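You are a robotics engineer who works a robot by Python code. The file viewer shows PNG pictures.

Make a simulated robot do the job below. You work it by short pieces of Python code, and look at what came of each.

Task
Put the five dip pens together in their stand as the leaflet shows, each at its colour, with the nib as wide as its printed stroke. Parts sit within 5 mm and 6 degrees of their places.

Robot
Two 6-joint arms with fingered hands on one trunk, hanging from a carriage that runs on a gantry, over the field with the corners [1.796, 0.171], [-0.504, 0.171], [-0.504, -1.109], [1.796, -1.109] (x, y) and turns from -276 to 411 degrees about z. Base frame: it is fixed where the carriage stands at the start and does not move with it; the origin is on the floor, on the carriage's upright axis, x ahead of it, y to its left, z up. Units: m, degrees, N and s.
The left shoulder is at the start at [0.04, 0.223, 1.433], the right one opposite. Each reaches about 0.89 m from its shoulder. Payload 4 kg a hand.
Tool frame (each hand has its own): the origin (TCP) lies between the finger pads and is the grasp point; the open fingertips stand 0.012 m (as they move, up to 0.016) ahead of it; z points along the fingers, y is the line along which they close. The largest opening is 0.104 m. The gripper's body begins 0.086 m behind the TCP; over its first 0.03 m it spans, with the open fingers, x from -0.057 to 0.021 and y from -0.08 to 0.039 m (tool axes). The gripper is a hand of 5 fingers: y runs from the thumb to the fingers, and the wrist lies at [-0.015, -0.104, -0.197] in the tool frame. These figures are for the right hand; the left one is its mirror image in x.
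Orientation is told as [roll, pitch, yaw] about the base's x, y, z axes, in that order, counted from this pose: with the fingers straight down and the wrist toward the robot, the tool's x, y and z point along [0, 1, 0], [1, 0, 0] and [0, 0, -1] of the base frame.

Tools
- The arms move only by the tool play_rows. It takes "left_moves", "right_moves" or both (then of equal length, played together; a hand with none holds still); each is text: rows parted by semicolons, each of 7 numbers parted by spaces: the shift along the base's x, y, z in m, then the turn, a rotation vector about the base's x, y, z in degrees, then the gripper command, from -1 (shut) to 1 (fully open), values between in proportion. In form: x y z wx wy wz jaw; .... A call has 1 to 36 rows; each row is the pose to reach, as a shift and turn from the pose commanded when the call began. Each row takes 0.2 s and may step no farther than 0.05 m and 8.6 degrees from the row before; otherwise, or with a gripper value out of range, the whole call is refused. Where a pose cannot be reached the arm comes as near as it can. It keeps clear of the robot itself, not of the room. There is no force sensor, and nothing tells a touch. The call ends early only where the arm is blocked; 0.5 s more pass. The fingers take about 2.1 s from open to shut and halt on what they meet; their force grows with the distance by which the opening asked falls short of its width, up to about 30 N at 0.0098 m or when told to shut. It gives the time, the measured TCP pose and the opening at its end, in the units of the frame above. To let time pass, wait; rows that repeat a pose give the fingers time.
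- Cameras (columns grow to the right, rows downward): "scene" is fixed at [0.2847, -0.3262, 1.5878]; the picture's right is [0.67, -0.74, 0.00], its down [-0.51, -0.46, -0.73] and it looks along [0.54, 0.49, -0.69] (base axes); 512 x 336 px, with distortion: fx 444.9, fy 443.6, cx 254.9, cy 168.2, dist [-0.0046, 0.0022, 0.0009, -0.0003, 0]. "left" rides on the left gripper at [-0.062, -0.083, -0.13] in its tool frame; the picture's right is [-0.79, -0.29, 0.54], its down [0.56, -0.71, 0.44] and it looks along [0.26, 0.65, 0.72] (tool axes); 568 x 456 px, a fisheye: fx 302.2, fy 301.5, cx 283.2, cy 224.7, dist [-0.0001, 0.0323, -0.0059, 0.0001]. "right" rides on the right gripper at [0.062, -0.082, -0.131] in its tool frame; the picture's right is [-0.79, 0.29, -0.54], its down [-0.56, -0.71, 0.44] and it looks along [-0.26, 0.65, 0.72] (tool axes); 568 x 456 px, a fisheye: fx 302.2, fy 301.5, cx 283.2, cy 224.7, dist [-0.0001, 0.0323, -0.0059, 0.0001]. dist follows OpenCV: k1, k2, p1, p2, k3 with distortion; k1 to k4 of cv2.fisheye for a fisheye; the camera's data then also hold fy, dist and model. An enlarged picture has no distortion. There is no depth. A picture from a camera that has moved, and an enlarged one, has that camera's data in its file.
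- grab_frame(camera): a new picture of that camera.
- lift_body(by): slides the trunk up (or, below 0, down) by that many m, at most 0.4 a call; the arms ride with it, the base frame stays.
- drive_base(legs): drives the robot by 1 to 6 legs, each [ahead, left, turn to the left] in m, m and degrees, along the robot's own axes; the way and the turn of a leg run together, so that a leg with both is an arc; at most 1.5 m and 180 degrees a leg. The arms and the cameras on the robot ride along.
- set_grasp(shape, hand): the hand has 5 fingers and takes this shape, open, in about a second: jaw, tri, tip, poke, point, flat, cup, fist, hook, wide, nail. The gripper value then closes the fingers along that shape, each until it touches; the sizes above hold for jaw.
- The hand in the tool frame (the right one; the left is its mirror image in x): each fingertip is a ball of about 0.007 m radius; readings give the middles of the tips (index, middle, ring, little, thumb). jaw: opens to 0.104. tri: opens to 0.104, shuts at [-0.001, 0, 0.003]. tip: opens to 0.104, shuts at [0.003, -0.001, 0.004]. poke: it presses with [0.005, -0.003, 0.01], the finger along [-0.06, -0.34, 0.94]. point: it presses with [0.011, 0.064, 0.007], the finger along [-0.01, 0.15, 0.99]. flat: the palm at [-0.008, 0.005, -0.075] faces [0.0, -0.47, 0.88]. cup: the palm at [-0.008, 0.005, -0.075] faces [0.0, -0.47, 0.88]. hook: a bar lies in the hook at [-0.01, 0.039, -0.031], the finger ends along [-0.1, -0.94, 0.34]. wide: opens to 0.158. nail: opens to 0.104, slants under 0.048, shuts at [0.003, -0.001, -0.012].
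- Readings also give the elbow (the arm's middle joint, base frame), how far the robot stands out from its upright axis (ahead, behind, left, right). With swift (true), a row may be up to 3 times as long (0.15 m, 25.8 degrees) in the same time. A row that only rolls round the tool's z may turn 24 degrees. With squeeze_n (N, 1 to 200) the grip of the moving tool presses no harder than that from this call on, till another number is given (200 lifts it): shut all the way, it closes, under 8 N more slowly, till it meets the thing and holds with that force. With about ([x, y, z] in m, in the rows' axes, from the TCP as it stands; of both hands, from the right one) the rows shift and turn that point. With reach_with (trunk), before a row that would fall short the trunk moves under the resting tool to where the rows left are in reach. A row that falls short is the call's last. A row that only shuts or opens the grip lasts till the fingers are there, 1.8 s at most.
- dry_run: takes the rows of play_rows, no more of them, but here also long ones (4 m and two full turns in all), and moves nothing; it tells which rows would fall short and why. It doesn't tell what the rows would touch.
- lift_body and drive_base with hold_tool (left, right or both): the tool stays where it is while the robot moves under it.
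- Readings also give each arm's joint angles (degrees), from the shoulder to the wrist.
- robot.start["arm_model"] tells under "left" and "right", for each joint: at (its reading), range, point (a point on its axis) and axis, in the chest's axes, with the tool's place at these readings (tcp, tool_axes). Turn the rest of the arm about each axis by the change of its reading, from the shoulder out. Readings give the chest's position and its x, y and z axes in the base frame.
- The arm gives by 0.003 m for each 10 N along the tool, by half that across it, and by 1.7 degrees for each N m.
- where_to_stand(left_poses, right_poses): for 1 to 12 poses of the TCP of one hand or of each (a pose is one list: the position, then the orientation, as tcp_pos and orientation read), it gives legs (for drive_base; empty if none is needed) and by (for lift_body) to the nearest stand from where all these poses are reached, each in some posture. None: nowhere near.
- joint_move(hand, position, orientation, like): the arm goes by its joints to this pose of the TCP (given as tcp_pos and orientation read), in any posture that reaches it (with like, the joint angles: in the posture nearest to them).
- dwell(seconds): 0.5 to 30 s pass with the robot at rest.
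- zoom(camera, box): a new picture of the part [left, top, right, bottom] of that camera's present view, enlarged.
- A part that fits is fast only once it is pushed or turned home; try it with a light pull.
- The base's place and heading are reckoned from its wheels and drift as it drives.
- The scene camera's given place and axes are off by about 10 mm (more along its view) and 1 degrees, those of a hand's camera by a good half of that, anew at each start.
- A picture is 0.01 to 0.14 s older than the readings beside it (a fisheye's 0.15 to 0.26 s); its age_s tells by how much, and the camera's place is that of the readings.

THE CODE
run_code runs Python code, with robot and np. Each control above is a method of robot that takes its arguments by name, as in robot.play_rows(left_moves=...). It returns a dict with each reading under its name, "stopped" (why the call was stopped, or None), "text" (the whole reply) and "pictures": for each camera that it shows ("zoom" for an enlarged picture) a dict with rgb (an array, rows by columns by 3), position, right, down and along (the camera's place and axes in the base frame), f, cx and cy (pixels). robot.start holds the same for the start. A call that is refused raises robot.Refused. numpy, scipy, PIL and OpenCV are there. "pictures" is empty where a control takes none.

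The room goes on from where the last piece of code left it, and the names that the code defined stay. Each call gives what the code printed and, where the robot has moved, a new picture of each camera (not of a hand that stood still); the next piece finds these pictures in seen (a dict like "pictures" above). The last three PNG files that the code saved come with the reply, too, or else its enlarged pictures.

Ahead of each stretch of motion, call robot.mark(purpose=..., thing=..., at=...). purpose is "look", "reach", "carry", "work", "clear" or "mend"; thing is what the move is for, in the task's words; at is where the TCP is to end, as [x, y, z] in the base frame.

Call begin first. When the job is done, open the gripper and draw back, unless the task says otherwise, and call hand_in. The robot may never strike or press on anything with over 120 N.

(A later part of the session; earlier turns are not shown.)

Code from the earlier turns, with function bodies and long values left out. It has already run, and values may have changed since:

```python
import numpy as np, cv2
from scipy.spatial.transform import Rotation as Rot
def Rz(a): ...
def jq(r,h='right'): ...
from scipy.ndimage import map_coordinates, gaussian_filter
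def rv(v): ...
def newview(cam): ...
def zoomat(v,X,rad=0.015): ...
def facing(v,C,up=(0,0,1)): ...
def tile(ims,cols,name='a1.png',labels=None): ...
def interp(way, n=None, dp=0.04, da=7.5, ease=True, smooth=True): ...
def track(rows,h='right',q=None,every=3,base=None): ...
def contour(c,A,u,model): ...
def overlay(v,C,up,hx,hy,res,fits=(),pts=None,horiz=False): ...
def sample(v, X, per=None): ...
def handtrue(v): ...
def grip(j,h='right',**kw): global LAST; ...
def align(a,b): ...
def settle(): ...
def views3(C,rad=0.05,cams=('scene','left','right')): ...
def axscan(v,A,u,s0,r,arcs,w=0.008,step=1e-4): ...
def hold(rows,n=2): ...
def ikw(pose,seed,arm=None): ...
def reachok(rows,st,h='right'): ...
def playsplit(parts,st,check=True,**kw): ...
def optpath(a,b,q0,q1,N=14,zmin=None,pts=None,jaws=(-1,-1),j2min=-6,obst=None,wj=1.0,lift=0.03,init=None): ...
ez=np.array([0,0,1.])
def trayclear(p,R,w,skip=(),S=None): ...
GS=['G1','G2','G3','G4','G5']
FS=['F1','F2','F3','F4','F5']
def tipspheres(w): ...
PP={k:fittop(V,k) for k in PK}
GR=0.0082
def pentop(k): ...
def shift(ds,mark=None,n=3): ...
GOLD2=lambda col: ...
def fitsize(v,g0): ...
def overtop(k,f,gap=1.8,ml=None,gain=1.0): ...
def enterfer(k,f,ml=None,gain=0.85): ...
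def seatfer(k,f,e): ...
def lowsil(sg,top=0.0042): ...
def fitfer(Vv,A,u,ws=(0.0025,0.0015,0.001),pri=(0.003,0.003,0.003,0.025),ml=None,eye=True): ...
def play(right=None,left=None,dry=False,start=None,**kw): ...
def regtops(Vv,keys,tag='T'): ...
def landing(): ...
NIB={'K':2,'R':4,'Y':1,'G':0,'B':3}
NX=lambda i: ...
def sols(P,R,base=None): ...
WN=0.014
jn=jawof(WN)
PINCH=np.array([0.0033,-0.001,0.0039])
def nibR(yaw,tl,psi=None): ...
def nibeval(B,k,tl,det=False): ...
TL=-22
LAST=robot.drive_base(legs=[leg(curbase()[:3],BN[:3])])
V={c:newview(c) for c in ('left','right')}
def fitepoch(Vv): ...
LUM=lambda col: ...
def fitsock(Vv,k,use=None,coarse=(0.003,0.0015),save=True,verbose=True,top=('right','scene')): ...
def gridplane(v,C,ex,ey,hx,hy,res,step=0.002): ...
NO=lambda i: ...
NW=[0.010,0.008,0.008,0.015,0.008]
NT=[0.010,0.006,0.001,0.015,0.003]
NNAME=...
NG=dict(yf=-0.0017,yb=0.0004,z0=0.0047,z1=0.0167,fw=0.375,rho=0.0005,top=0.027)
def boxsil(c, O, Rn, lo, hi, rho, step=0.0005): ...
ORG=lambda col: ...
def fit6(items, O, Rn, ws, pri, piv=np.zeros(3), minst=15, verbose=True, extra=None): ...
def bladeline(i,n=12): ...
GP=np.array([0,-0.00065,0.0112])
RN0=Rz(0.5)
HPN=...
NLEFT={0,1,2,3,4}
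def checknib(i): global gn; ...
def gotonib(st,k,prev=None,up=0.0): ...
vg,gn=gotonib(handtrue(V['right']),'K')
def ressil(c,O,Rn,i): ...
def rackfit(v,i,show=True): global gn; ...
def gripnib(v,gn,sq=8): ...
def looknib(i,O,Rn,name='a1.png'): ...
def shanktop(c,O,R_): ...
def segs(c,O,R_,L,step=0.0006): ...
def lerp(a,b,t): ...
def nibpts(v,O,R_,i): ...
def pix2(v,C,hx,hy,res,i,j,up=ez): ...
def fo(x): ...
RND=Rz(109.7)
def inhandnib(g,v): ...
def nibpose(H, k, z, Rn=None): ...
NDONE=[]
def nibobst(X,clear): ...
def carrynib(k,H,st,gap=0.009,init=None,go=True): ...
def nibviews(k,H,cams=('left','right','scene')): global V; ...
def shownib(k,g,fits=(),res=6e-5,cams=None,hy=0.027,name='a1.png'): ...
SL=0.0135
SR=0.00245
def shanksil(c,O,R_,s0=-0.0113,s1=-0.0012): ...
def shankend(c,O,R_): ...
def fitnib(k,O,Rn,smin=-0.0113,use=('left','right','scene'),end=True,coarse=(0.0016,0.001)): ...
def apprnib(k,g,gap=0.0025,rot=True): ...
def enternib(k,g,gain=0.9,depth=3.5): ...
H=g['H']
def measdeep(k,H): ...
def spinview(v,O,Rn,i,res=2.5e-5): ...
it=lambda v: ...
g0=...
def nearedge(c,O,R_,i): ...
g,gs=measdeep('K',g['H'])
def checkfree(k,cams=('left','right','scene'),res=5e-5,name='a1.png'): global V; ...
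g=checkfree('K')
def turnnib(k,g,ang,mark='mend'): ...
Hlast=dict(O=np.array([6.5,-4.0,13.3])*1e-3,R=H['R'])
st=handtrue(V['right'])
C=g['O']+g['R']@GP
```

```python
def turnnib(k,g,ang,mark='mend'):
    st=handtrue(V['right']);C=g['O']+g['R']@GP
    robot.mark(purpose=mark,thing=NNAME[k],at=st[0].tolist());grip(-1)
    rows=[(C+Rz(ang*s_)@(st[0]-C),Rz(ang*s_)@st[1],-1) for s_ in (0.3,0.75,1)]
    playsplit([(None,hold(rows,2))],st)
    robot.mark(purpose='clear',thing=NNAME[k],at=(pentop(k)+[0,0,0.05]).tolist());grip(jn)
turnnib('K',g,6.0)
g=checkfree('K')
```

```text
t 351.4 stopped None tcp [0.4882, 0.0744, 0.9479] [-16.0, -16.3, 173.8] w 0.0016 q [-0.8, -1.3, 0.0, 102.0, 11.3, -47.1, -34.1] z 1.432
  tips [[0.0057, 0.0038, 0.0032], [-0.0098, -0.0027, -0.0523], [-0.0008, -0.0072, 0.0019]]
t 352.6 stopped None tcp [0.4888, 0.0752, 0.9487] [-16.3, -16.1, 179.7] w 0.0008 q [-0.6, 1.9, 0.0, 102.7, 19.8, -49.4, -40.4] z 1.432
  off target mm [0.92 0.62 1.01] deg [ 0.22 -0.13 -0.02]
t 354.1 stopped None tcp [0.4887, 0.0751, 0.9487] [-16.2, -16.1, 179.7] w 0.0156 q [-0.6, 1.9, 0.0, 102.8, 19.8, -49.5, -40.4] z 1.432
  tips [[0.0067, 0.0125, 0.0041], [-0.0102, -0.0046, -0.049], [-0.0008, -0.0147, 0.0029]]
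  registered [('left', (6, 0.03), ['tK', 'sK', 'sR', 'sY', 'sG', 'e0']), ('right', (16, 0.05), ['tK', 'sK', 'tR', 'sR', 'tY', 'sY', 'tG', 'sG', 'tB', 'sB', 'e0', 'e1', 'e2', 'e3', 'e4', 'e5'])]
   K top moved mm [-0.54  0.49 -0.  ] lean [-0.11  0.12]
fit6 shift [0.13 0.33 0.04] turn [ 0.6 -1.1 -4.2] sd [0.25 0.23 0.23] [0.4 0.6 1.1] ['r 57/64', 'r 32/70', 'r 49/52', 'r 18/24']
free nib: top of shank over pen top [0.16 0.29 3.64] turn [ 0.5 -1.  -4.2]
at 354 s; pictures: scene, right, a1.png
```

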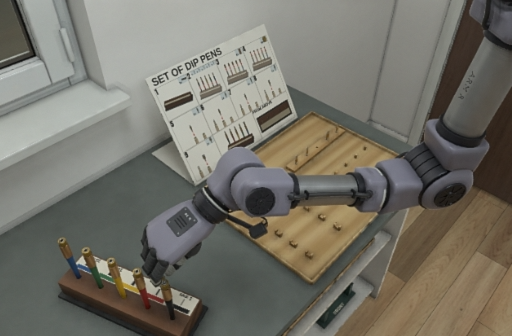

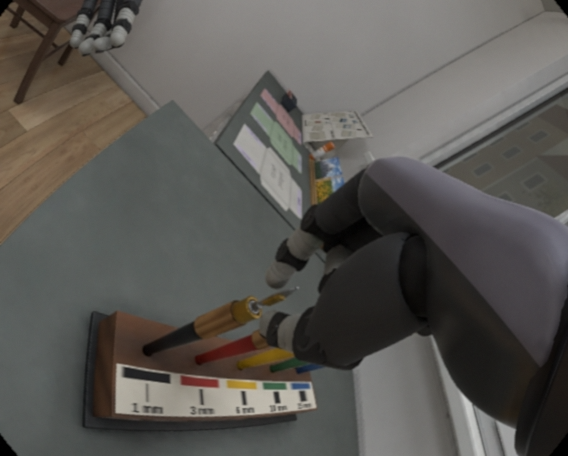

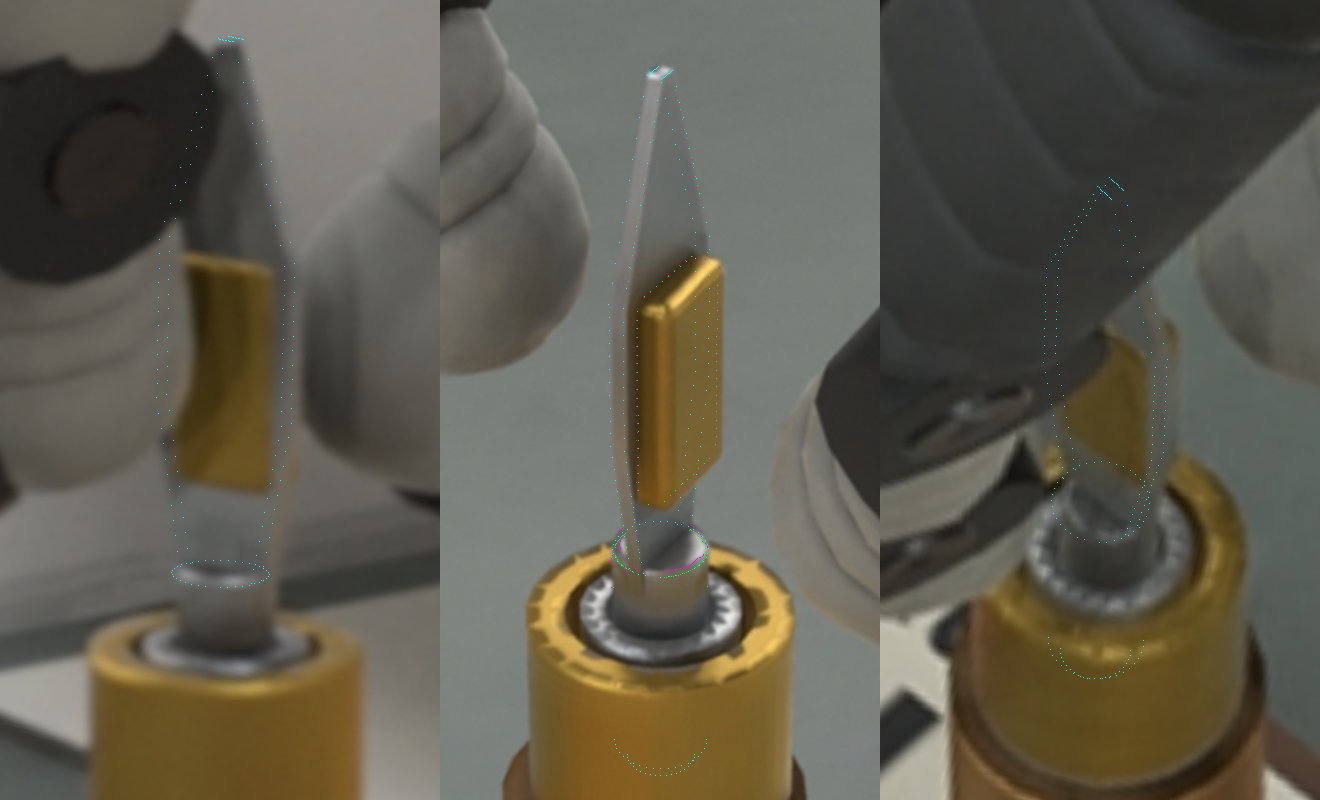

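```python
def bladeedges(c,O,R_,i):
    w,t=NW[i]/2,NT[i]/2;T=NG['top']-0.0003;L=[];cl=(c-O)@R_;sx=np.sign(cl[0]);sy=np.sign(cl[1])
    P=[(SR,0),(w,0.0085),(w,0.0167),(t,T)]
    def add(sx_,y,a,b,t0,t1,o): L.append((lerp((sx_*a[0],y,a[1]),(sx_*b[0],y,b[1]),t0),lerp((sx_*a[0],y,a[1]),(sx_*b[0],y,b[1]),t1),o))
    add(sx,-sy*0.0004,P[1],P[2],0.05,0.95,(sx,-sy,0));add(sx,-sy*0.0004,P[2],P[3],0.05,0.9,(sx,-sy,0))
    add(-sx,sy*0.0004,P[2],P[3],0.15,0.9,(-sx,sy,0));add(-sx,sy*0.0004,P[2],P[3],0.18,0.93,(-sx,sy,0))
    L+=[((t*0.8,-sy*0.0004,T),(-t*0.8,-sy*0.0004,T),(0,-sy,1))]*2
    return segs(c,O,R_,L,0.0004)
def stubsil(c,O,R_): return contour(c,O,R_[:,2],[('sil',-0.0024,-0.0006,SR,SR)]*6)[:2]
def spinfit(v,O,Rn,i,R0):
    g=fit6([(v,lambda c,O,R_:bladeedges(c,O,R_,i),None),(v,stubsil,None)],O,Rn,(0.0005,0.0003,0.0002),(0.0003,0.0003,0.0003,0.02,0.005,0.12),piv=np.array([0,0,-0.003]),minst=2)
    g['turn']=np.degrees(Rot.from_matrix(R0.T@g['R']).as_rotvec());print('turn',g['turn'].round(1));return g
ga=spinfit(vg,g0['O'],g0['R'],2,RN0);gb=spinfit(V['right'],g['O'],align(ez,PP['K']['u'])@RND@Rz(-3),2,RND)
tile([overlay(v,gg['O']+[0,0,0.0125],ez,0.0055,0.0155,2.5e-5,[gg]) for v,gg in ((vg,ga),(V['right'],gb))],2)
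```

```text
fit6 shift [-0.04 -0.06 -0.08] turn [-0.1 -0.  -0.2] sd [0.25 0.12 0.21] [0.2 0.3 0.9] ['r 85/85', 'r 24/24']
turn [ 0.  -0.3 -0.6]
fit6 shift [ 0.01 -0.07 -0.1 ] turn [ 0.  -0.   1.5] sd [0.21 0.19 0.2 ] [0.3 0.3 1. ] ['r 84/85', 'r 18/24']
turn [-0.   0.1 -1.5]
at 354 s; pictures: a1.png
```

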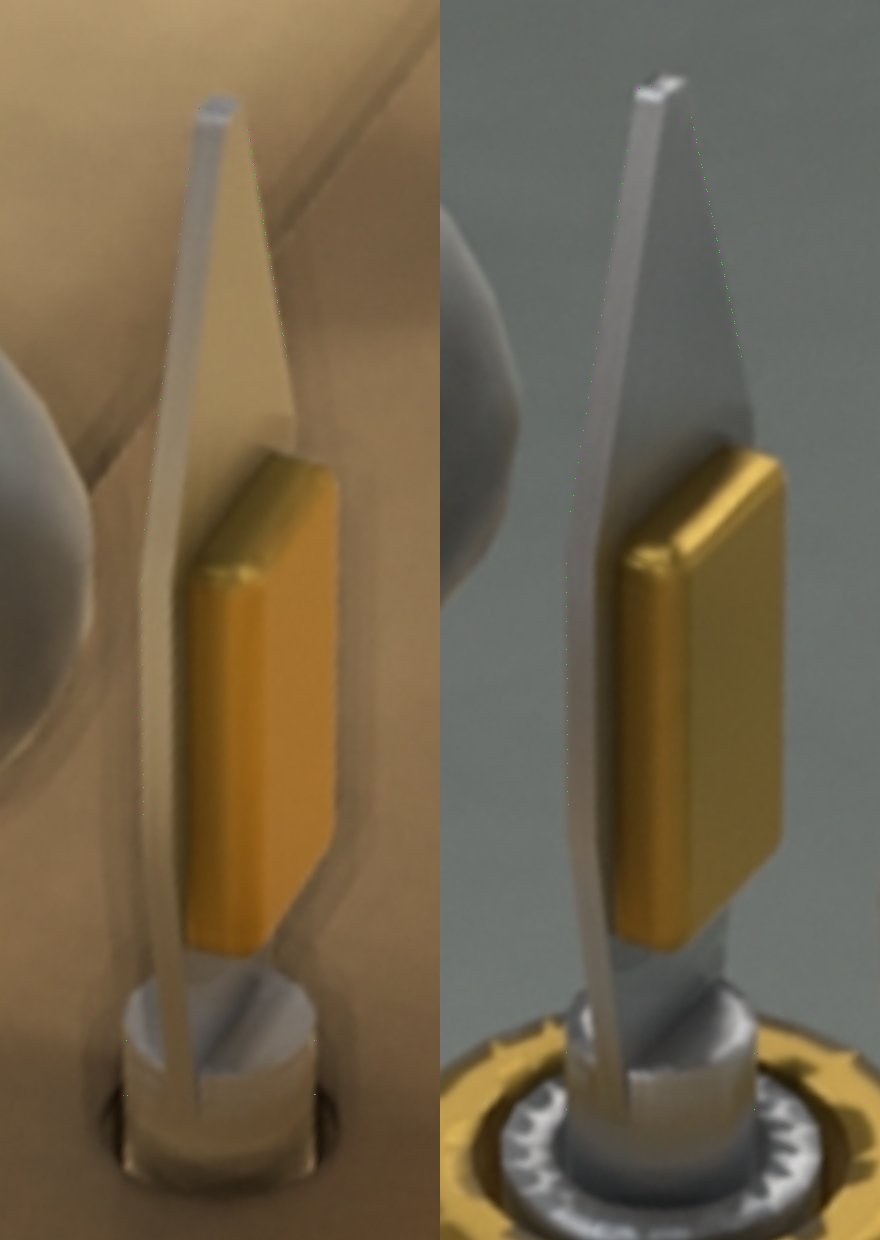

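```python
NDONE.append('K')
def gotonib(st,k,prev=None,up=0.034):
    i=NIB[k];R=nibR(90.5,TL);P=NO(i)+RN0@GP-R@PINCH+[0.0003,0.0012,0];a=(st[0]+[0,0,up],st[1]);b=(P+[0,0,0.042],R)
    W=optpath(a,b,ikw(a,jq(LAST)),ikw(b,(-40,40,75,-15,-55,103)),pts=HPN,zmin=0.822,jaws=(jn,jn),lift=0.02,obst=lambda X:nibobst(X,0.008))
    first=[(st[0]+[0,0,up*0.35],st[1],jn),(*a,jn)]
    rest=interp(W,dp=0.042,da=8.0)+[(P+[0,0,0.026],R,jn),(P+[0,0,0.012],R,jn),(P+[0,0,0.003],R,jn),(P+[0,0,0.001],R,jn)]
    track(first+rest,every=5)
    sk=['N%d'%(j+1) for j in range(5) if j==i or j not in NLEFT]+GS+FS
    cl=min(trayclear(p_,R_,WN,skip=sk,S=tipspheres(WN)) for p_,R_,_ in rest);X=np.array([p_+HPN@R_.T for p_,R_,_ in rest]);print('tray clearance',round(cl,4),'pens',(0.008-nibobst(X,0.008)).min().round(4));assert cl>0.002
    assert reachok((first+rest)[:36],st)
    playsplit([(('clear',prev),first),(('reach',NNAME[k]),hold(rest,2))],st)
    settle();v=newview('right');zoomat(v,NO(i)+GP,0.03);zoomat(v,NO(i)+GP,0.011)
    for z in (0.0,0.012,0.024): zoomat(v,NO(i)+[0,0,z],0.008)
    return v,rackfit(v,i)
vg,gn=gotonib(handtrue(V['right']),'R',NNAME['K'])
```

```text
4 [0.584 0.097 0.971] [-11.   8. 115.   6. -53. -16.] 0.0 0.09 elb [ 0.95 -0.19  1.09] w [0.71 0.02 1.14]
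   9 [0.775 0.138 0.941] [-32.  28. 116. -15. -53.  37.] 0.0 0.075 elb [ 1.09 -0.15  1.16] w [0.83 0.02 1.12]
   14 [0.966 0.171 0.9  ] [-51.  46. 104. -21. -57.  85.] 0.0 0.066 elb [ 1.16 -0.09  1.26] w [0.94 0.04 1.08]
   19 [1.156 0.196 0.851] [-54.  47.  79. -16. -48. 110.] 0.0 0.075 elb [ 1.17 -0.09  1.27] w [1.07 0.08 1.03]
   24 [1.209 0.202 0.798] [-41.  40.  56. -20. -37. 111.] 0.0 0.059 elb [ 1.13 -0.1   1.21] w [1.11 0.1  0.97]
   25 [1.209 0.202 0.796] [-40.  40.  56. -20. -37. 111.] 0.0001 0.058 elb [ 1.13 -0.11  1.21] w [1.11 0.1  0.97]
track right 26 rows: min sv 0.058 margin 11 err 0.0001 max dq 11
tray clearance 0.009 pens 0.0153
t 355.0 stopped None tcp [0.4914, 0.075, 0.9823] [-16.3, -16.2, 179.6] w 0.0156 q [-0.1, 2.1, 0.0, 108.4, 18.4, -55.1, -37.8] z 1.432
  off target mm [0.73 1.24 0.07] deg [ 0.02 -0.01  0.02]
t 360.2 stopped None tcp [1.2095, 0.2022, 0.7964] [-20.6, -7.6, 71.1] w 0.0156 q [-39.9, 39.6, 0.0, 55.4, -20.2, -36.5, 110.4] z 1.432
  off target mm [0.13 0.53 1.26] deg [0.   0.04 0.17]
fit6 shift [0.71 2.39 1.36] turn [-0.   0.   0.1] sd [0.1  0.09 0.26] [0.1 0.1 0.1] ['r 41/85', 'r 33/64', 'r 117/119']
pinch - target, mm [-0.29 -0.67  0.91] tips [[0.0067, 0.0125, 0.0041], [-0.0008, -0.0147, 0.0029]]
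at 360 s; pictures: scene, right, a1.png
```

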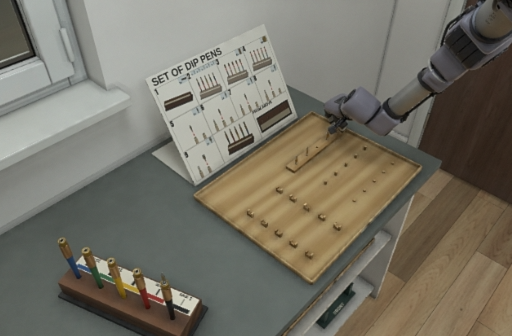

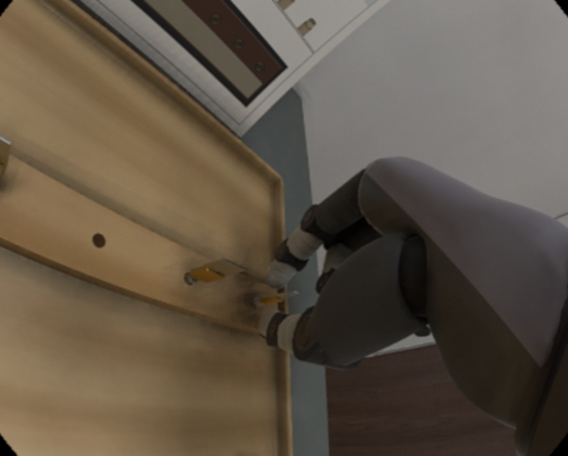

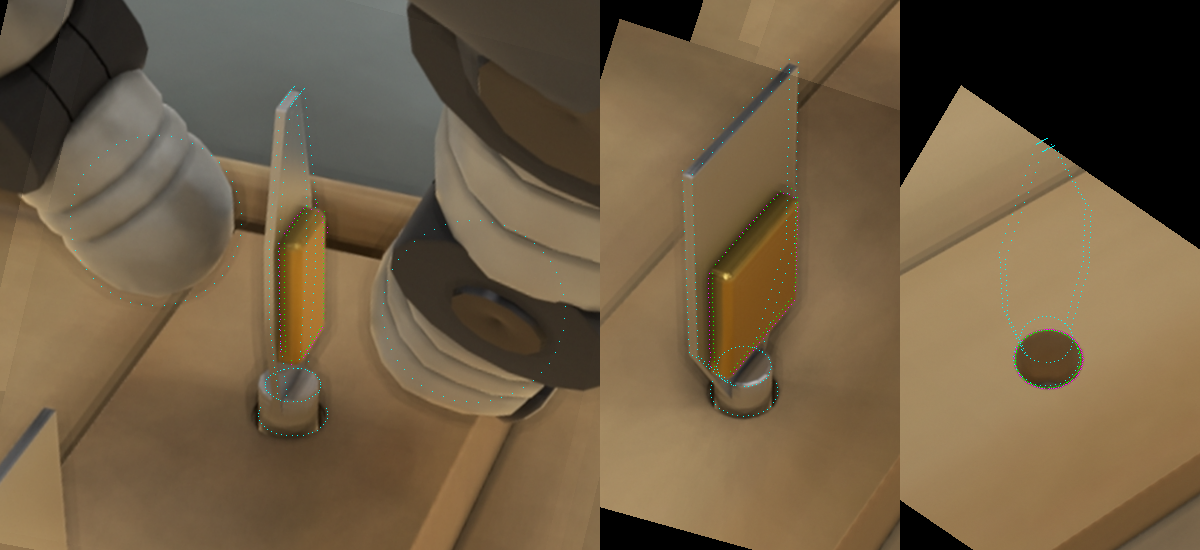

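```python
PINCH=np.array([0.0029,-0.0015,0.0035])
HEXP=dict(O=np.array([6.1,-4.0,13.6])*1e-3,R=rv(np.radians([7.2,-2.0,-8.0]))@nibR(90.5,TL).T@RN0)
SPIN=2.0
def nibpose(H,k,z,Rn=None):
    Rn=(align(ez,PP[k]['u'])@RND@Rz(SPIN)) if Rn is None else Rn;R=Rn@H['R'].T
    return pentop(k)+PP[k]['u']*z+Rn[:,2]*SL-R@H['O'],R
def takenib(k,v,gn,gap=0.009,init=None):
    st=handtrue(v);P=gn['O']+gn['R']@GP-st[1]@PINCH;H=HEXP
    E=nibpose(H,k,gap+0.014);up=(P+[0,0,0.042],st[1]);end=H['O']-H['R'][:,2]*SL;pts=np.r_[[end],HPN]
    W=optpath(up,E,ikw(up,jq(LAST)),ikw(E,(10,0,95,10,-58,-41)),pts=pts,zmin=0.815,obst=lambda X:nibobst(X,0.018),lift=0.04,init=init)
    pre=[(P+[0,0,z],st[1],-1) for z in (0.005,0.012,0.024)]
    WR=hold(pre+interp([pre[-1]]+W,dp=0.042,da=8.0)+[(E[0]-[0,0,0.010],E[1],-1),(E[0]-[0,0,0.014],E[1],-1)],3)
    track(WR,every=5);X=np.array([p_+pts@R_.T for p_,R_,_ in WR[:-5]]);cl=(0.018-nibobst(X,0.018)).min();print('pen clearance',cl.round(4));assert cl>0.008
    low=np.array([(p_+R_@end) for p_,R_,_ in WR]);print('over the rack',low[2:6].round(3).tolist())
    assert reachok(WR[:36],st)
    stg=gripnib(v,gn);T=np.array(LAST['right_fingertips'])[[0,4]];NLEFT.discard(NIB[k])
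    playsplit([(('carry',NNAME[k]),WR)],stg);print(np.array(LAST['right_fingertips'])[[0,4]].tolist())
    O,Rn=nibviews(k,H);shownib(k,dict(O=O,R=Rn));return O,Rn
O_,Rn_=takenib('R',vg,gn)
```

```text
4 [1.168 0.203 0.851] [-53.  48.  77. -15. -48. 111.] 0.0 0.075 elb [ 1.17 -0.09  1.27] w [1.08 0.09 1.02]
   9 [0.971 0.191 0.913] [-51.  49. 104. -21. -59.  88.] 0.0 0.061 elb [ 1.16 -0.08  1.27] w [0.94 0.06 1.09]
   14 [0.77  0.171 0.958] [-30.  32. 114. -16. -54.  41.] 0.0 0.073 elb [ 1.09 -0.12  1.16] w [0.82 0.04 1.13]
   19 [0.566 0.143 0.978] [ -5.  12. 109.   6. -50. -13.] 0.0 0.091 elb [ 0.93 -0.15  1.09] w [0.69 0.06 1.14]
   24 [0.468 0.127 0.967] [  6.   5.  97.  19. -48. -36.] 0.0 0.085 elb [ 0.85 -0.15  1.09] w [0.62 0.07 1.12]
   27 [0.468 0.127 0.967] [  6.   5.  97.  19. -48. -36.] 0.0 0.085 elb [ 0.85 -0.15  1.09] w [0.62 0.07 1.12]
track right 28 rows: min sv 0.059 margin 11 err 0.0001 max dq 11
pen clearance 0.0219
over the rack [[1.208, 0.2, 0.791], [1.198, 0.2, 0.809], [1.167, 0.198, 0.823], [1.128, 0.197, 0.835]]
t 362.3 stopped None tcp [1.2102, 0.2048, 0.7952] [-20.6, -7.6, 71.1] w 0.0011 q [-39.1, 39.5, 0.0, 54.2, -20.5, -35.9, 110.2] z 1.432
  off target mm [-1.01  1.99 -0.66] deg [-0.12  0.09  0.02]
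[[0.0062, 0.0045, 0.0038], [-0.0011, -0.0063, 0.0015]]
t 368.1 stopped None tcp [0.4666, 0.1282, 0.9663] [-17.5, -17.0, 176.7] w 0.0001 q [6.3, 5.3, 0.0, 96.4, 19.4, -47.7, -36.5] z 1.432
  off target mm [-2.    0.57 -1.2 ] deg [ 0.13 -0.27 -0.12]
[[0.0062, 0.0045, 0.0038], [0.0002, -0.0056, 0.0037]]
  registered [('left', (6, 0.05), ['tK', 'sK', 'sR', 'sY', 'sG', 'e0']), ('right', (16, 0.12), ['tK', 'sK', 'tR', 'sR', 'tY', 'sY', 'tG', 'sG', 'tB', 'sB', 'e0', 'e1', 'e2', 'e3', 'e4', 'e5'])]
at 368 s; pictures: scene, right, a1.png
```

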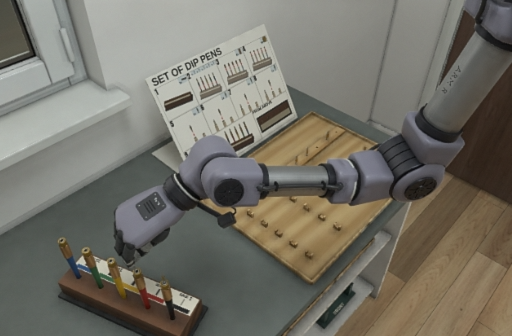

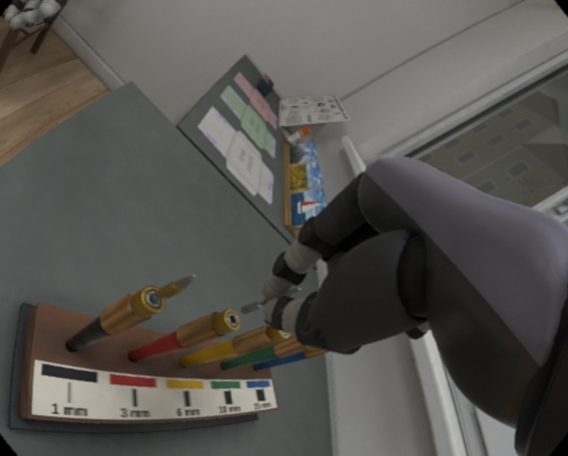

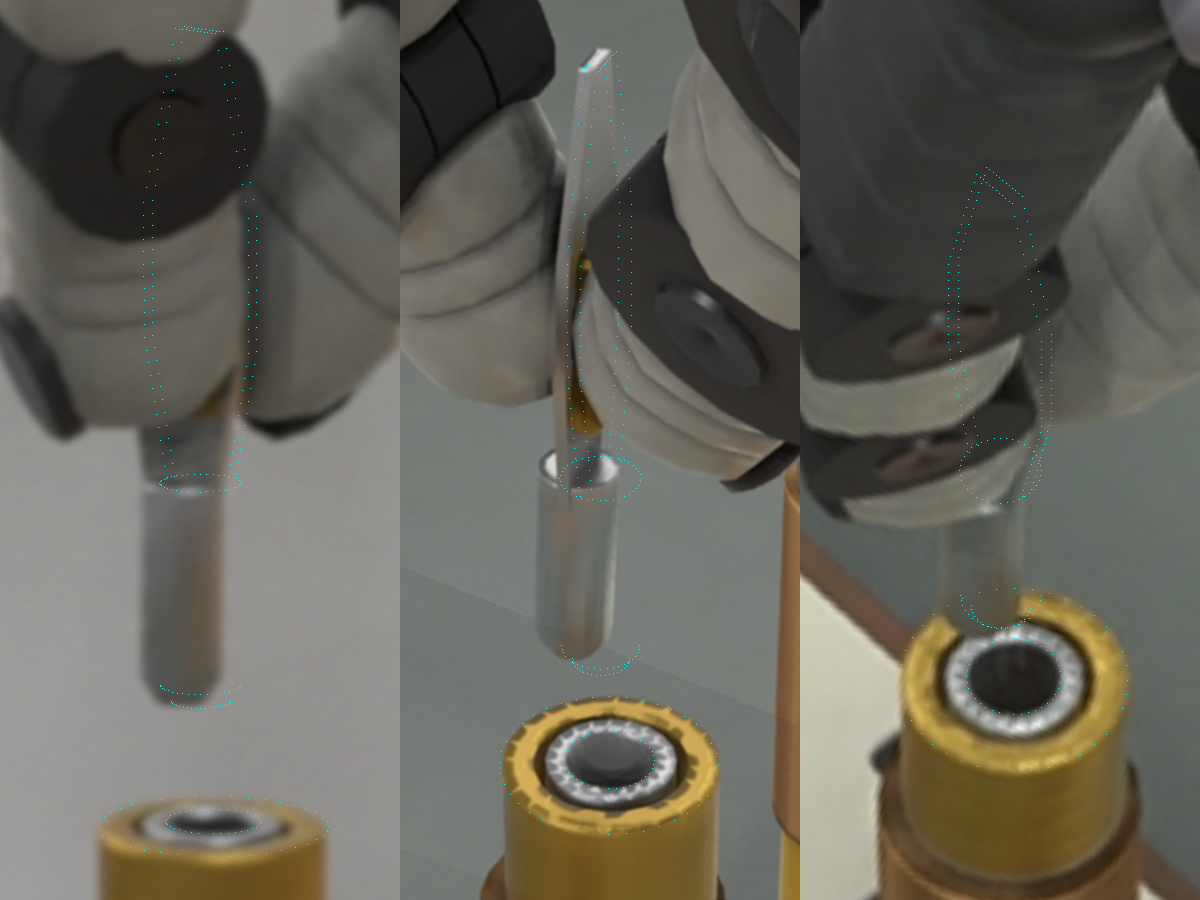

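```python
def coarsenib(O,Rn,smin=-0.0113,span=0.0032):
    # shift and lean that put both edges of the shank on picture edges, in each hand camera
    rowsA=[];rhs=[];rowsB=[];rhb=[]
    for c in ('left','right'):
        v=V[c];ex,ey,d=facing(v,O,Rn[:,2]);ss=np.linspace(smin+0.001,-0.003,14);ts=np.arange(-span-0.0035,span+0.0035,5e-5)
        col,ok=sample(v,O+ss[:,None,None]*Rn[:,2]+ts[None,:,None]*ex,per=1)
        gr=np.sqrt(np.linalg.norm(np.gradient(gaussian_filter(col,(0,4 if c=='left' else 2,0),mode='nearest'),axis=1),axis=2));best=(-1,0,0)
        for t in np.arange(-span,span,5e-5):
            for a in np.radians(np.arange(-8,8.1,0.5)):
                x=t+a*(ss+0.007);ii=lambda o:np.clip(((x+o-ts[0])/5e-5+.5).astype(int),0,len(ts)-1)
                s_=gr[np.arange(len(ss)),ii(SR-0.00005)].mean()*gr[np.arange(len(ss)),ii(-SR+0.00005)].mean()
                if s_>best[0]: best=(s_,t,a)
        rowsA.append(ex);rhs.append(best[1]);rhb.append(best[2]);print('   ',c,'shift %.2f lean %.1f'%(best[1]*1e3,np.degrees(best[2])))
    A=np.array(rowsA+[Rn[:,2]]);dp=np.linalg.solve(A,rhs+[0]);du=np.linalg.solve(A,rhb+[0])
    u=Rn[:,2]+du;u/=np.linalg.norm(u);R2=align(Rn[:,2],u)@Rn;O2=O-0.007*Rn[:,2]+dp+0.007*u
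    ts,gg=axscan(V['right'],O2,u,-0.0001,SR-0.0001,[(5,75),(-75,-40)],0.003);return O2+u*ts[gg.argmax()],R2
def fitnib(k,O,Rn,smin=-0.0113,use=('left','right','scene'),end=True,coarse=True):
    i=NIB[k];use=[c for c in use if c in V]
    sil=lambda c,O,R_:shanksil(c,O,R_,smin)
    sils=lambda c,O,R_:shanksil(c,O,R_,smin,-0.005)
    if coarse: O,Rn=coarsenib(O,Rn,smin)
    it=[(V[c],sils if c=='scene' else sil,None) for c in use if c!='scene' or smin<-0.007]+[(V['right'],shanktop,None)]
    if end: it+=[(V[c],shankend,None) for c in use if c!='scene']
    g=fit6(it,O,Rn,(0.0007,0.0004),(0.002,0.002,0.002,0.05,0.05,0.001),piv=np.array([0,0,-0.006]),minst=3,verbose=False)
    it+=[(V['right'],lambda c,O,R_:nearedge(c,O,R_,i),None),(V['right'],lambda c,O,R_:tipedge(c,O,R_,i),None)]
    g=fit6(it,g['O'],g['R'],(0.0006,0.0004,0.0003),(0.001,0.001,0.001,0.04,0.04,0.08),piv=np.array([0,0,-0.006]),minst=3)
    E=g['O']-g['R'][:,2]*SL;g['end']=E;g['H']=inhandnib(g,V['right']);rvv=np.degrees(Rot.from_matrix((align(ez,PP[k]['u'])@RND).T@g['R']).as_rotvec());g['turn']=rvv
    print('end - top mm',((E-pentop(k))*1e3).round(2),'turn (width, normal, axis)',rvv.round(1),'| in hand',(g['H']['O']*1e3).round(1),np.degrees(Rot.from_matrix(g['H']['R']@(nibR(90.5,TL).T@RN0).T).as_rotvec()).round(1))
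    return g
def tipedge(c,O,R_,i):
    w,t=NW[i]/2,NT[i]/2;T=NG['top']-0.0003
    L=[((t*0.85,0.0004,T),(-t*0.85,0.0004,T),(0,1,1)),(lerp((-w,0.0004,0.0167),(-t,0.0004,T),0.55),lerp((-w,0.0004,0.0167),(-t,0.0004,T),0.95),(-1,1,0))]
    return segs(c,O,R_,L,0.0004)
gs=fitsock(V,'R',coarse=None)
g=fitnib('R',O_,Rn_);shownib('R',g)
```

```text
fit A [0.4663 0.1249 0.7689] u [0.0057 0.0018 1.    ] sd mm [0.04 0.06 0.07] deg [0.04 0.07] dr [0.06 0.   0.08 0.03 0.08] ['l 35/74', 'r 40/74', 's 47/74', 'r 68/119', 's 108/119']
   R top moved mm [ 0.    0.02 -0.01] lean [0.33 0.1 ]
    left shift -1.15 lean 1.0
    right shift -1.45 lean 2.0
fit6 shift [-0.01 -0.04  0.  ] turn [ 0.7 -0.1  1.3] sd [0.04 0.06 0.05] [0.2 0.5 1. ] ['l 30/30', 'r 28/30', 's 8/18', 'r 47/70', 'l 27/27', 'r 27/27', 'r 49/52', 'r 11/16']
end - top mm [-2.68 -0.59  7.98] turn (width, normal, axis) [1.7 0.6 3.2] | in hand [ 6.5 -2.5 13.5] [ 5.2 -0.5 -8.3]
at 368 s; pictures: a1.png
```

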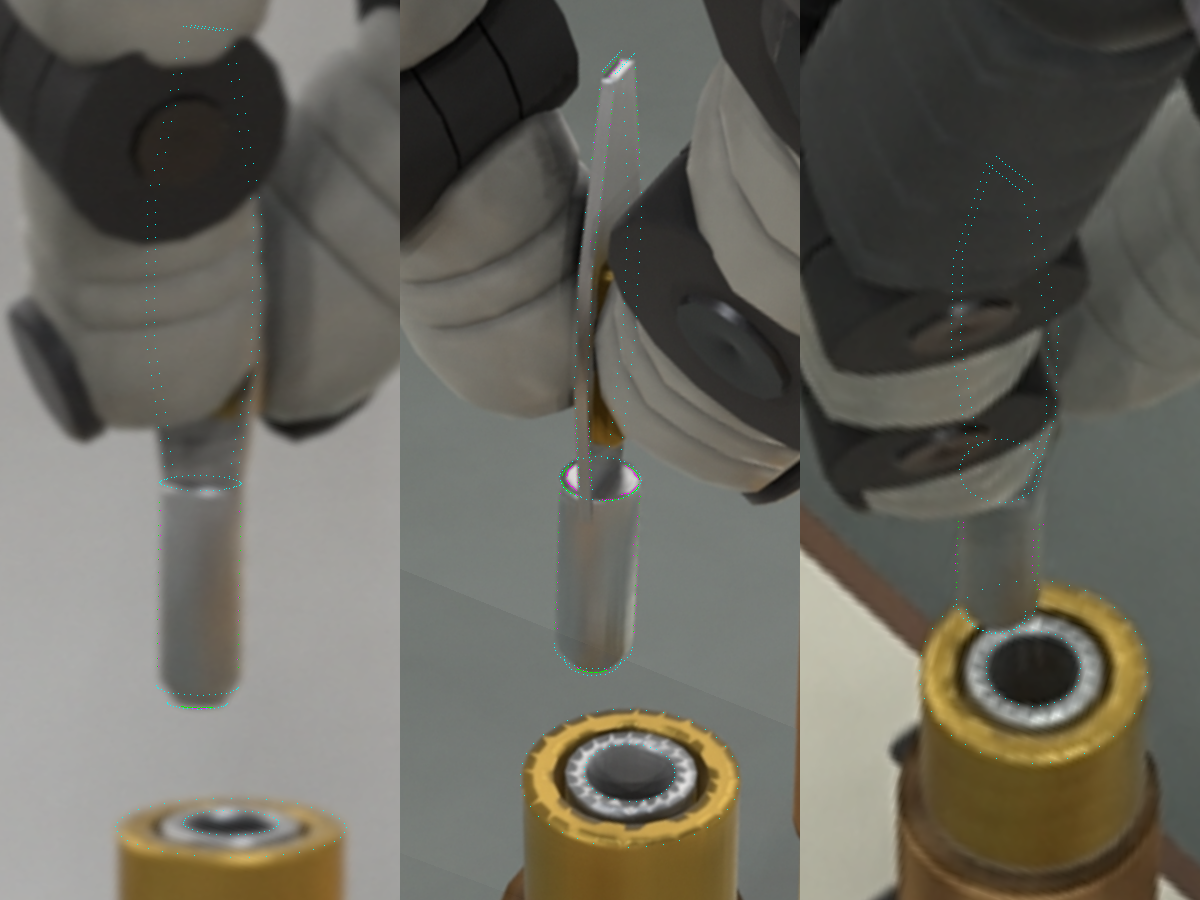

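```python
SPIN=3.0
def apprnib(k,g,gap=0.0025,rot=True):
    st=handtrue(V['right']);H=g['H'];Rn=None if rot else g['R']
    playsplit([(None,hold([(*nibpose(H,k,gap+0.003,Rn),-1),(*nibpose(H,k,gap,Rn),-1)],3))],st)
    O,Rn=nibviews(k,H);g=fitnib(k,O,Rn,coarse=False,end=False);shownib(k,g);return g
g=apprnib('R',g)
```

```text
t 369.2 stopped None tcp [0.4699, 0.1273, 0.9604] [-18.6, -16.0, 177.1] w 0.0 q [6.2, 4.8, 0.0, 95.8, 17.9, -47.5, -37.2] z 1.432
  off target mm [-0.01  0.64 -0.52] deg [-0.21  0.2   0.18]
  registered [('left', (6, 0.06), ['tK', 'sK', 'sR', 'sY', 'sG', 'e0']), ('right', (16, 0.12), ['tK', 'sK', 'tR', 'sR', 'tY', 'sY', 'tG', 'sG', 'tB', 'sB', 'e0', 'e1', 'e2', 'e3', 'e4', 'e5'])]
fit6 shift [-0.03 -0.06 -0.05] turn [ 0.2  0.1 -4.8] sd [0.05 0.07 0.12] [0.4 0.8 1.1] ['l 30/30', 'r 29/30', 's 8/18', 'r 44/70', 'r 52/52', 'r 8/16']
end - top mm [-0.02 -1.06  2.77] turn (width, normal, axis) [ 1.   0.8 -1.7] | in hand [ 7.2 -2.4 13.4] [ 6.5 -0.6 -3.6]
at 369 s; pictures: scene, right, a1.png
```

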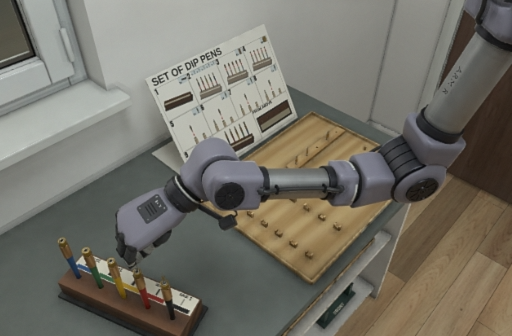

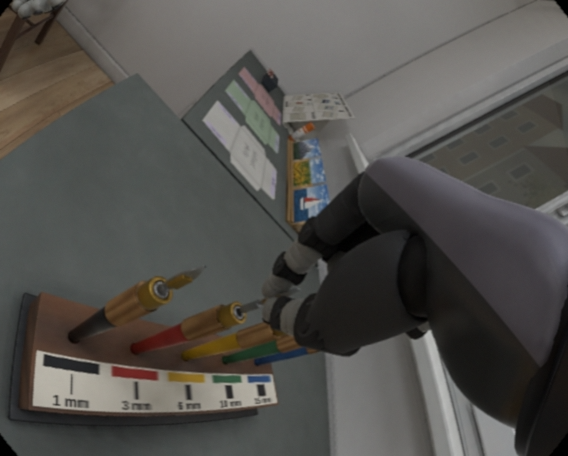

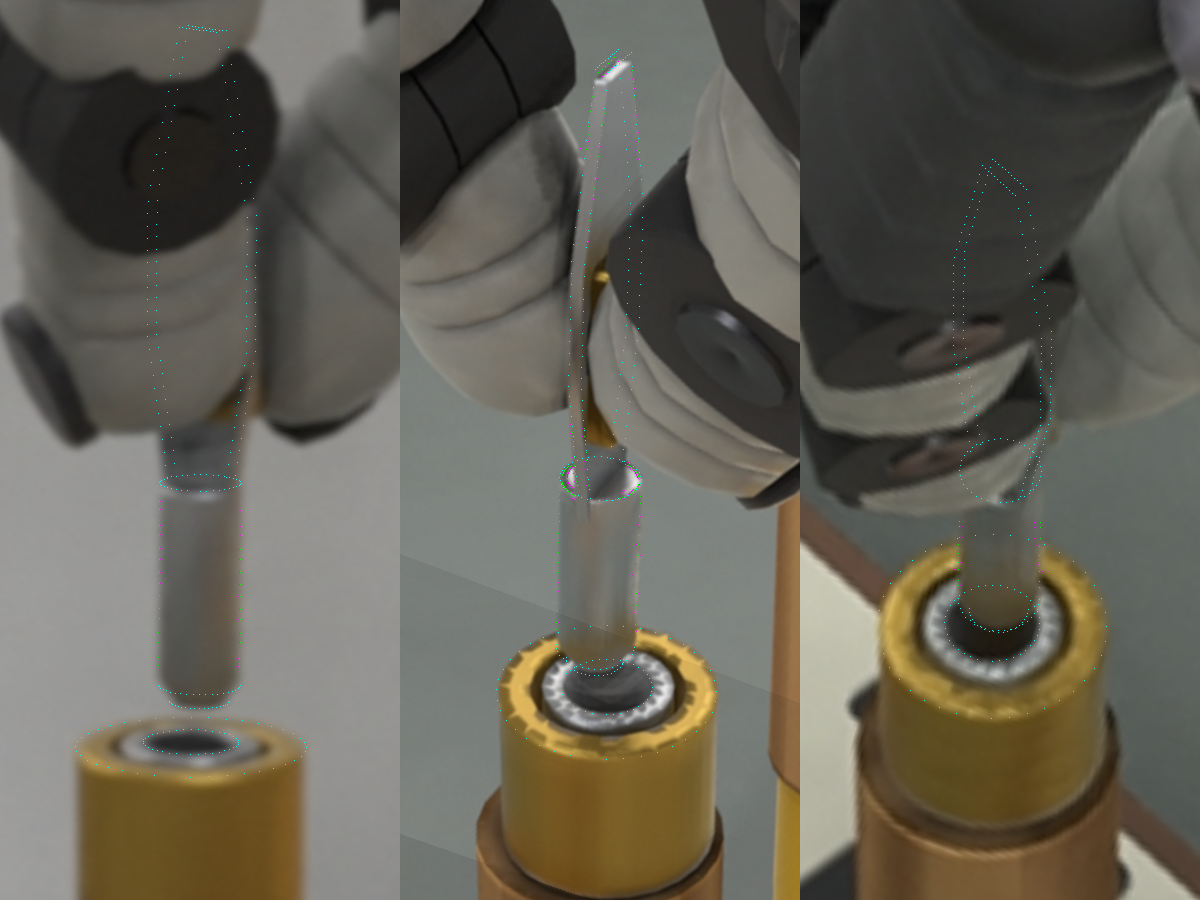

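```python
def enternib(k,g,gain=0.9,depth=3.5):
    d=(g['end']-pentop(k))*1e3;x,y=-gain*d[:2]
    shift([(x,y,min(0,1.4-d[2])),(x,y,min(0,0.4-d[2])),(x,y,-1.5-d[2]),(x,y,-depth-d[2])],mark=('work',NNAME[k],pentop(k)+[0,0,0.015]),n=2)
    O,Rn=nibviews(k,g['H']);g=fitnib(k,O,Rn,smin=-SL+depth*1e-3+0.002,coarse=False,end=False,use=('left','right'));gs=fitsock(V,k,coarse=(0.002,0.001),save=False,verbose=False,top=());shownib(k,g);return g,gs
g,gs=enternib('R',g)
```

```text
t 370.5 stopped None tcp [0.4692, 0.1275, 0.9551] [-18.6, -16.0, 177.1] w 0.0008 q [6.3, 4.7, 0.0, 94.6, 18.2, -46.4, -37.7] z 1.432
  off target mm [-0.82  0.23 -0.04] deg [-0.02 -0.03 -0.  ]
  registered [('left', (6, 0.06), ['tK', 'sK', 'sR', 'sY', 'sG', 'e0']), ('right', (16, 0.1), ['tK', 'sK', 'tR', 'sR', 'tY', 'sY', 'tG', 'sG', 'tB', 'sB', 'e0', 'e1', 'e2', 'e3', 'e4', 'e5'])]
fit6 shift [ 0.15  0.21 -0.11] turn [-1.1  0.3 -4.3] sd [0.07 0.09 0.12] [0.5 1.  1.9] ['l 18/18', 'r 14/18', 'r 54/70', 'r 17/52', 'r 13/16']
end - top mm [ 0.49  0.18 -3.  ] turn (width, normal, axis) [-1.1  2.4 -5.9] | in hand [ 6.2 -2.8 13.1] [10.3 -0.7 -0.3]
   R top moved mm [-0.02  0.51 -0.21] lean [0.23 0.33]
at 371 s; pictures: scene, right, a1.png
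```

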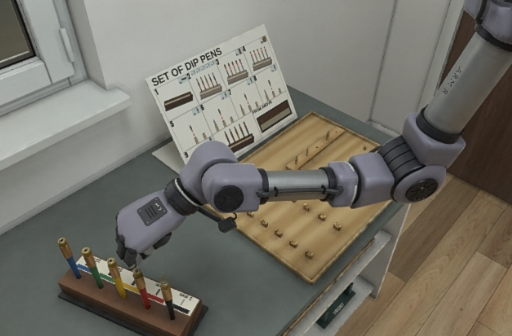

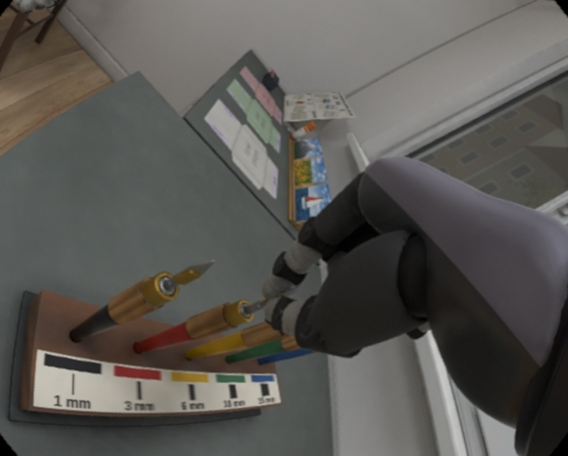

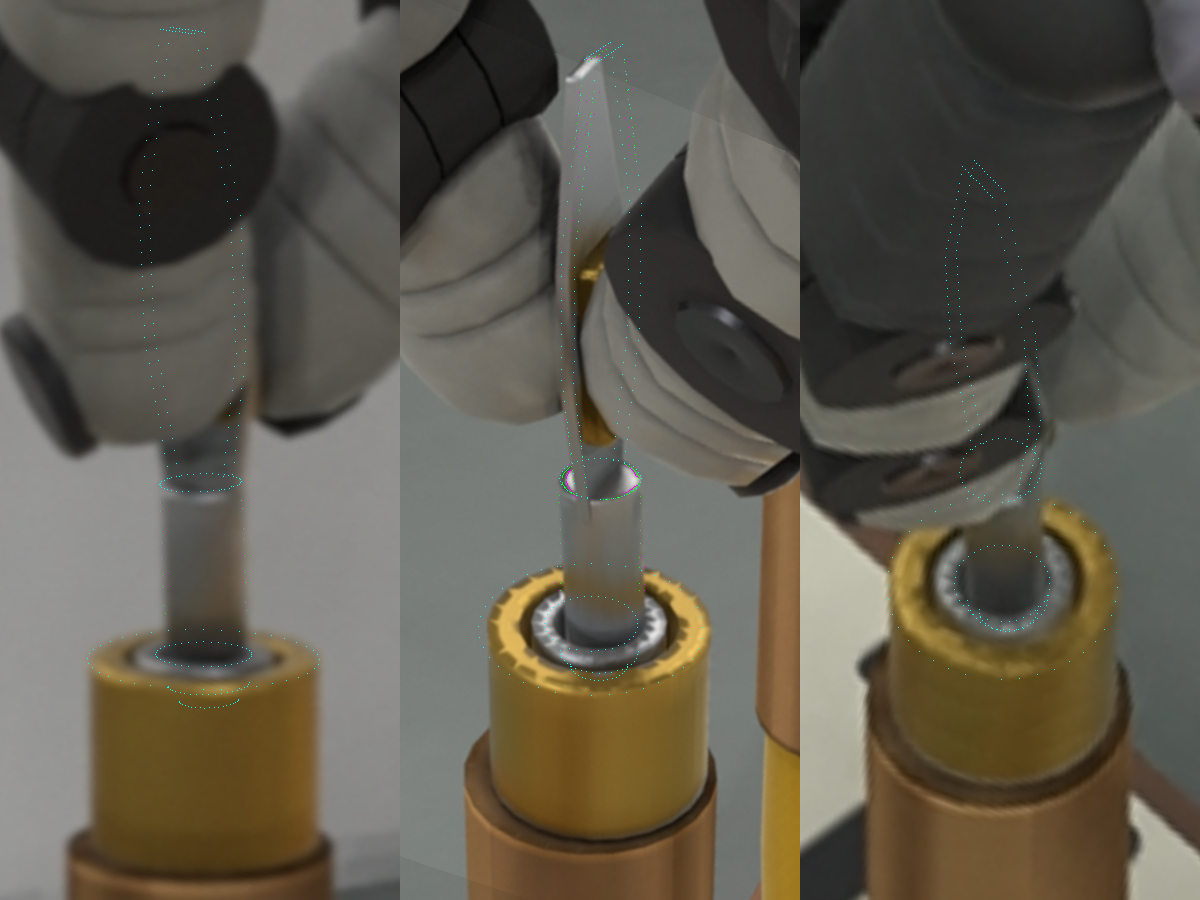

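```python
def seatnib(k,g,spin):
    st=handtrue(V['right']);d=g['end']-pentop(k);C=g['end'];rows=[]
    for z,a,b in [(-5.5,0.4,0.4),(-8.0,0.8,0.8),(-9.7,1,1),(-11.2,1,1),(-13.0,1,1),(-13.0,1,1),(-13.0,1,1),(-10.5,1,1),(-8.0,1,1)]:
        Rr=Rz(spin*a);E=pentop(k)+[*(d[:2]*(1-0.8*b)),z*1e-3];rows.append((E+Rr@(st[0]-C),Rr@st[1],-1))
    playsplit([(('work',NNAME[k],pentop(k)+[0,0,0.018]),hold(rows,3))],st)
    return pullcheck(k,g['H'])
def pullcheck(k,H):
    O,Rn=nibviews(k,H);gs=fitsock(V,k,coarse=(0.002,0.001),save=False,verbose=False,top=(),use=['left','right']);v=V['left']
    up=[]
    for c in ('left','right'):
        ts,gg=axscan(V[c],gs['A'],gs['u'],0.1143,GR,[(-50,50)],0.004);up.append(ts[gg.argmax()]*1e3)
    print('pen lifted mm',np.round(up,1),'| shank top over resting pen top, by the hand',((O-pentop(k))*1e3).round(2))
    T=gs['A']+gs['u']*(0.16+up[0]*1e-3);Os=T+gs['u']*0.0035
    tile([overlay(V[c],T+[0,0,0.008],ez,0.011,0.021,5e-5,pts=nibpts(V[c],Os,align(ez,gs['u'])@RND,NIB[k])) for c in ('left','right')],2)
    return dict(up=up[0],off=(gs['A']+0.16*gs['u']-pentop(k))*1e3)
pc=seatnib('R',g,4.0)
```

```text
t 373.0 stopped None tcp [0.4693, 0.1275, 0.9483] [-18.8, -15.9, -178.9] w 0.0015 q [6.6, 6.6, 0.0, 93.8, 24.4, -47.0, -43.1] z 1.432
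  off target mm [ 0.64  0.13 -2.02] deg [ 0.19 -0.01  0.05]
  registered [('left', (6, 0.06), ['tK', 'sK', 'sR', 'sY', 'sG', 'e0']), ('right', (16, 0.12), ['tK', 'sK', 'tR', 'sR', 'tY', 'sY', 'tG', 'sG', 'tB', 'sB', 'e0', 'e1', 'e2', 'e3', 'e4', 'e5'])]
   R top moved mm [ 0.76  0.06 -0.21] lean [ 0.13 -0.09]
pen lifted mm [0.4 0.6] | shank top over resting pen top, by the hand [0.72 0.57 4.2 ]
at 373 s; pictures: scene, right, a1.png
```

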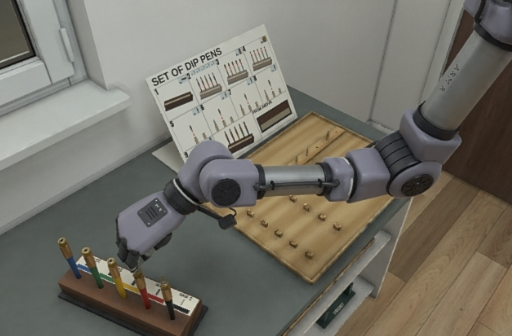

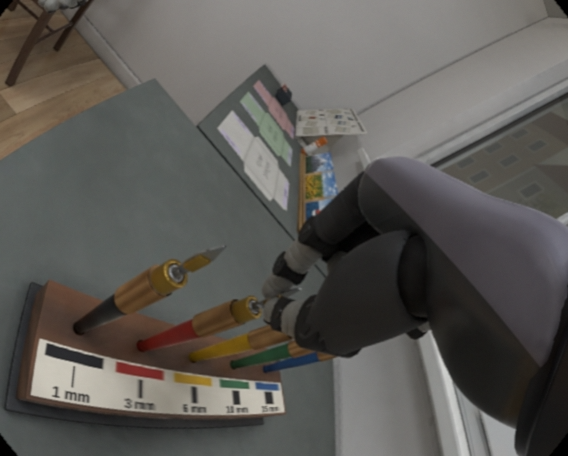

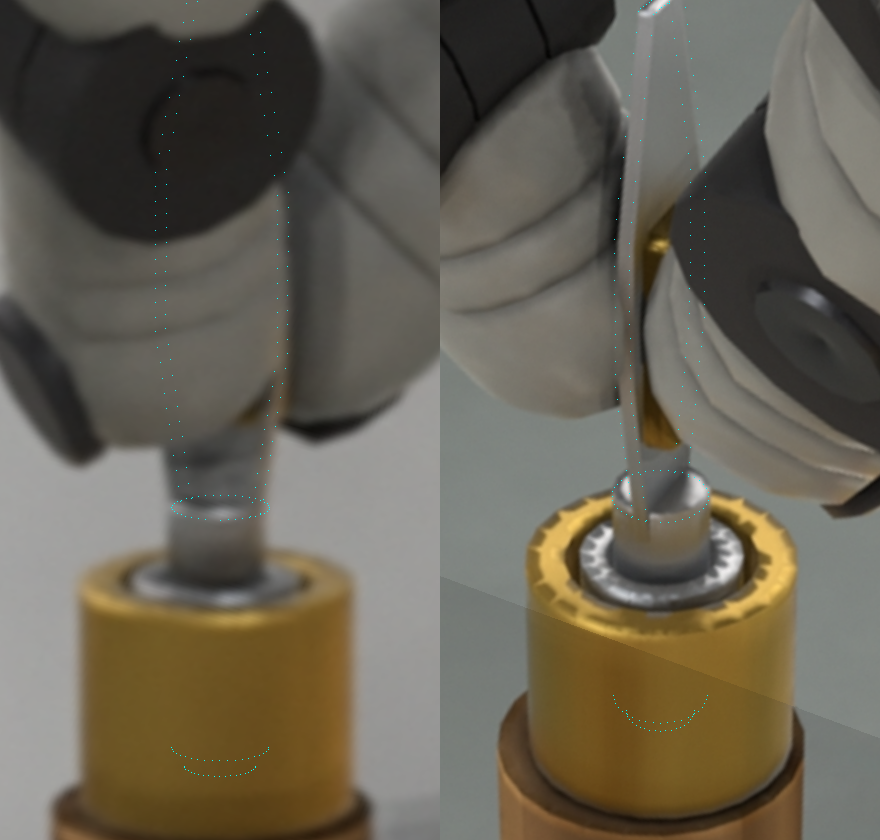

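```python
shift([(0,0,1.6)],n=3)
pc=pullcheck('R',g['H'])
```

```text
t 373.9 stopped None tcp [0.4691, 0.128, 0.9506] [-18.8, -15.9, -178.9] w 0.0015 q [6.6, 6.6, 0.0, 94.1, 24.2, -47.2, -42.9] z 1.432
  off target mm [-1.28  2.83  1.95] deg [0.04 0.06 0.  ]
  registered [('left', (6, 0.07), ['tK', 'sK', 'sR', 'sY', 'sG', 'e0']), ('right', (7, 0.12), ['tK', 'sK', 'tR', 'sR', 'e0', 'e1', 'e2'])]
   R top moved mm [ 0.81  0.52 -0.21] lean [-0.07  0.01]
pen lifted mm [2.5 3.2] | shank top over resting pen top, by the hand [0.58 0.92 6.74]
at 374 s; pictures: scene, a1.png
```

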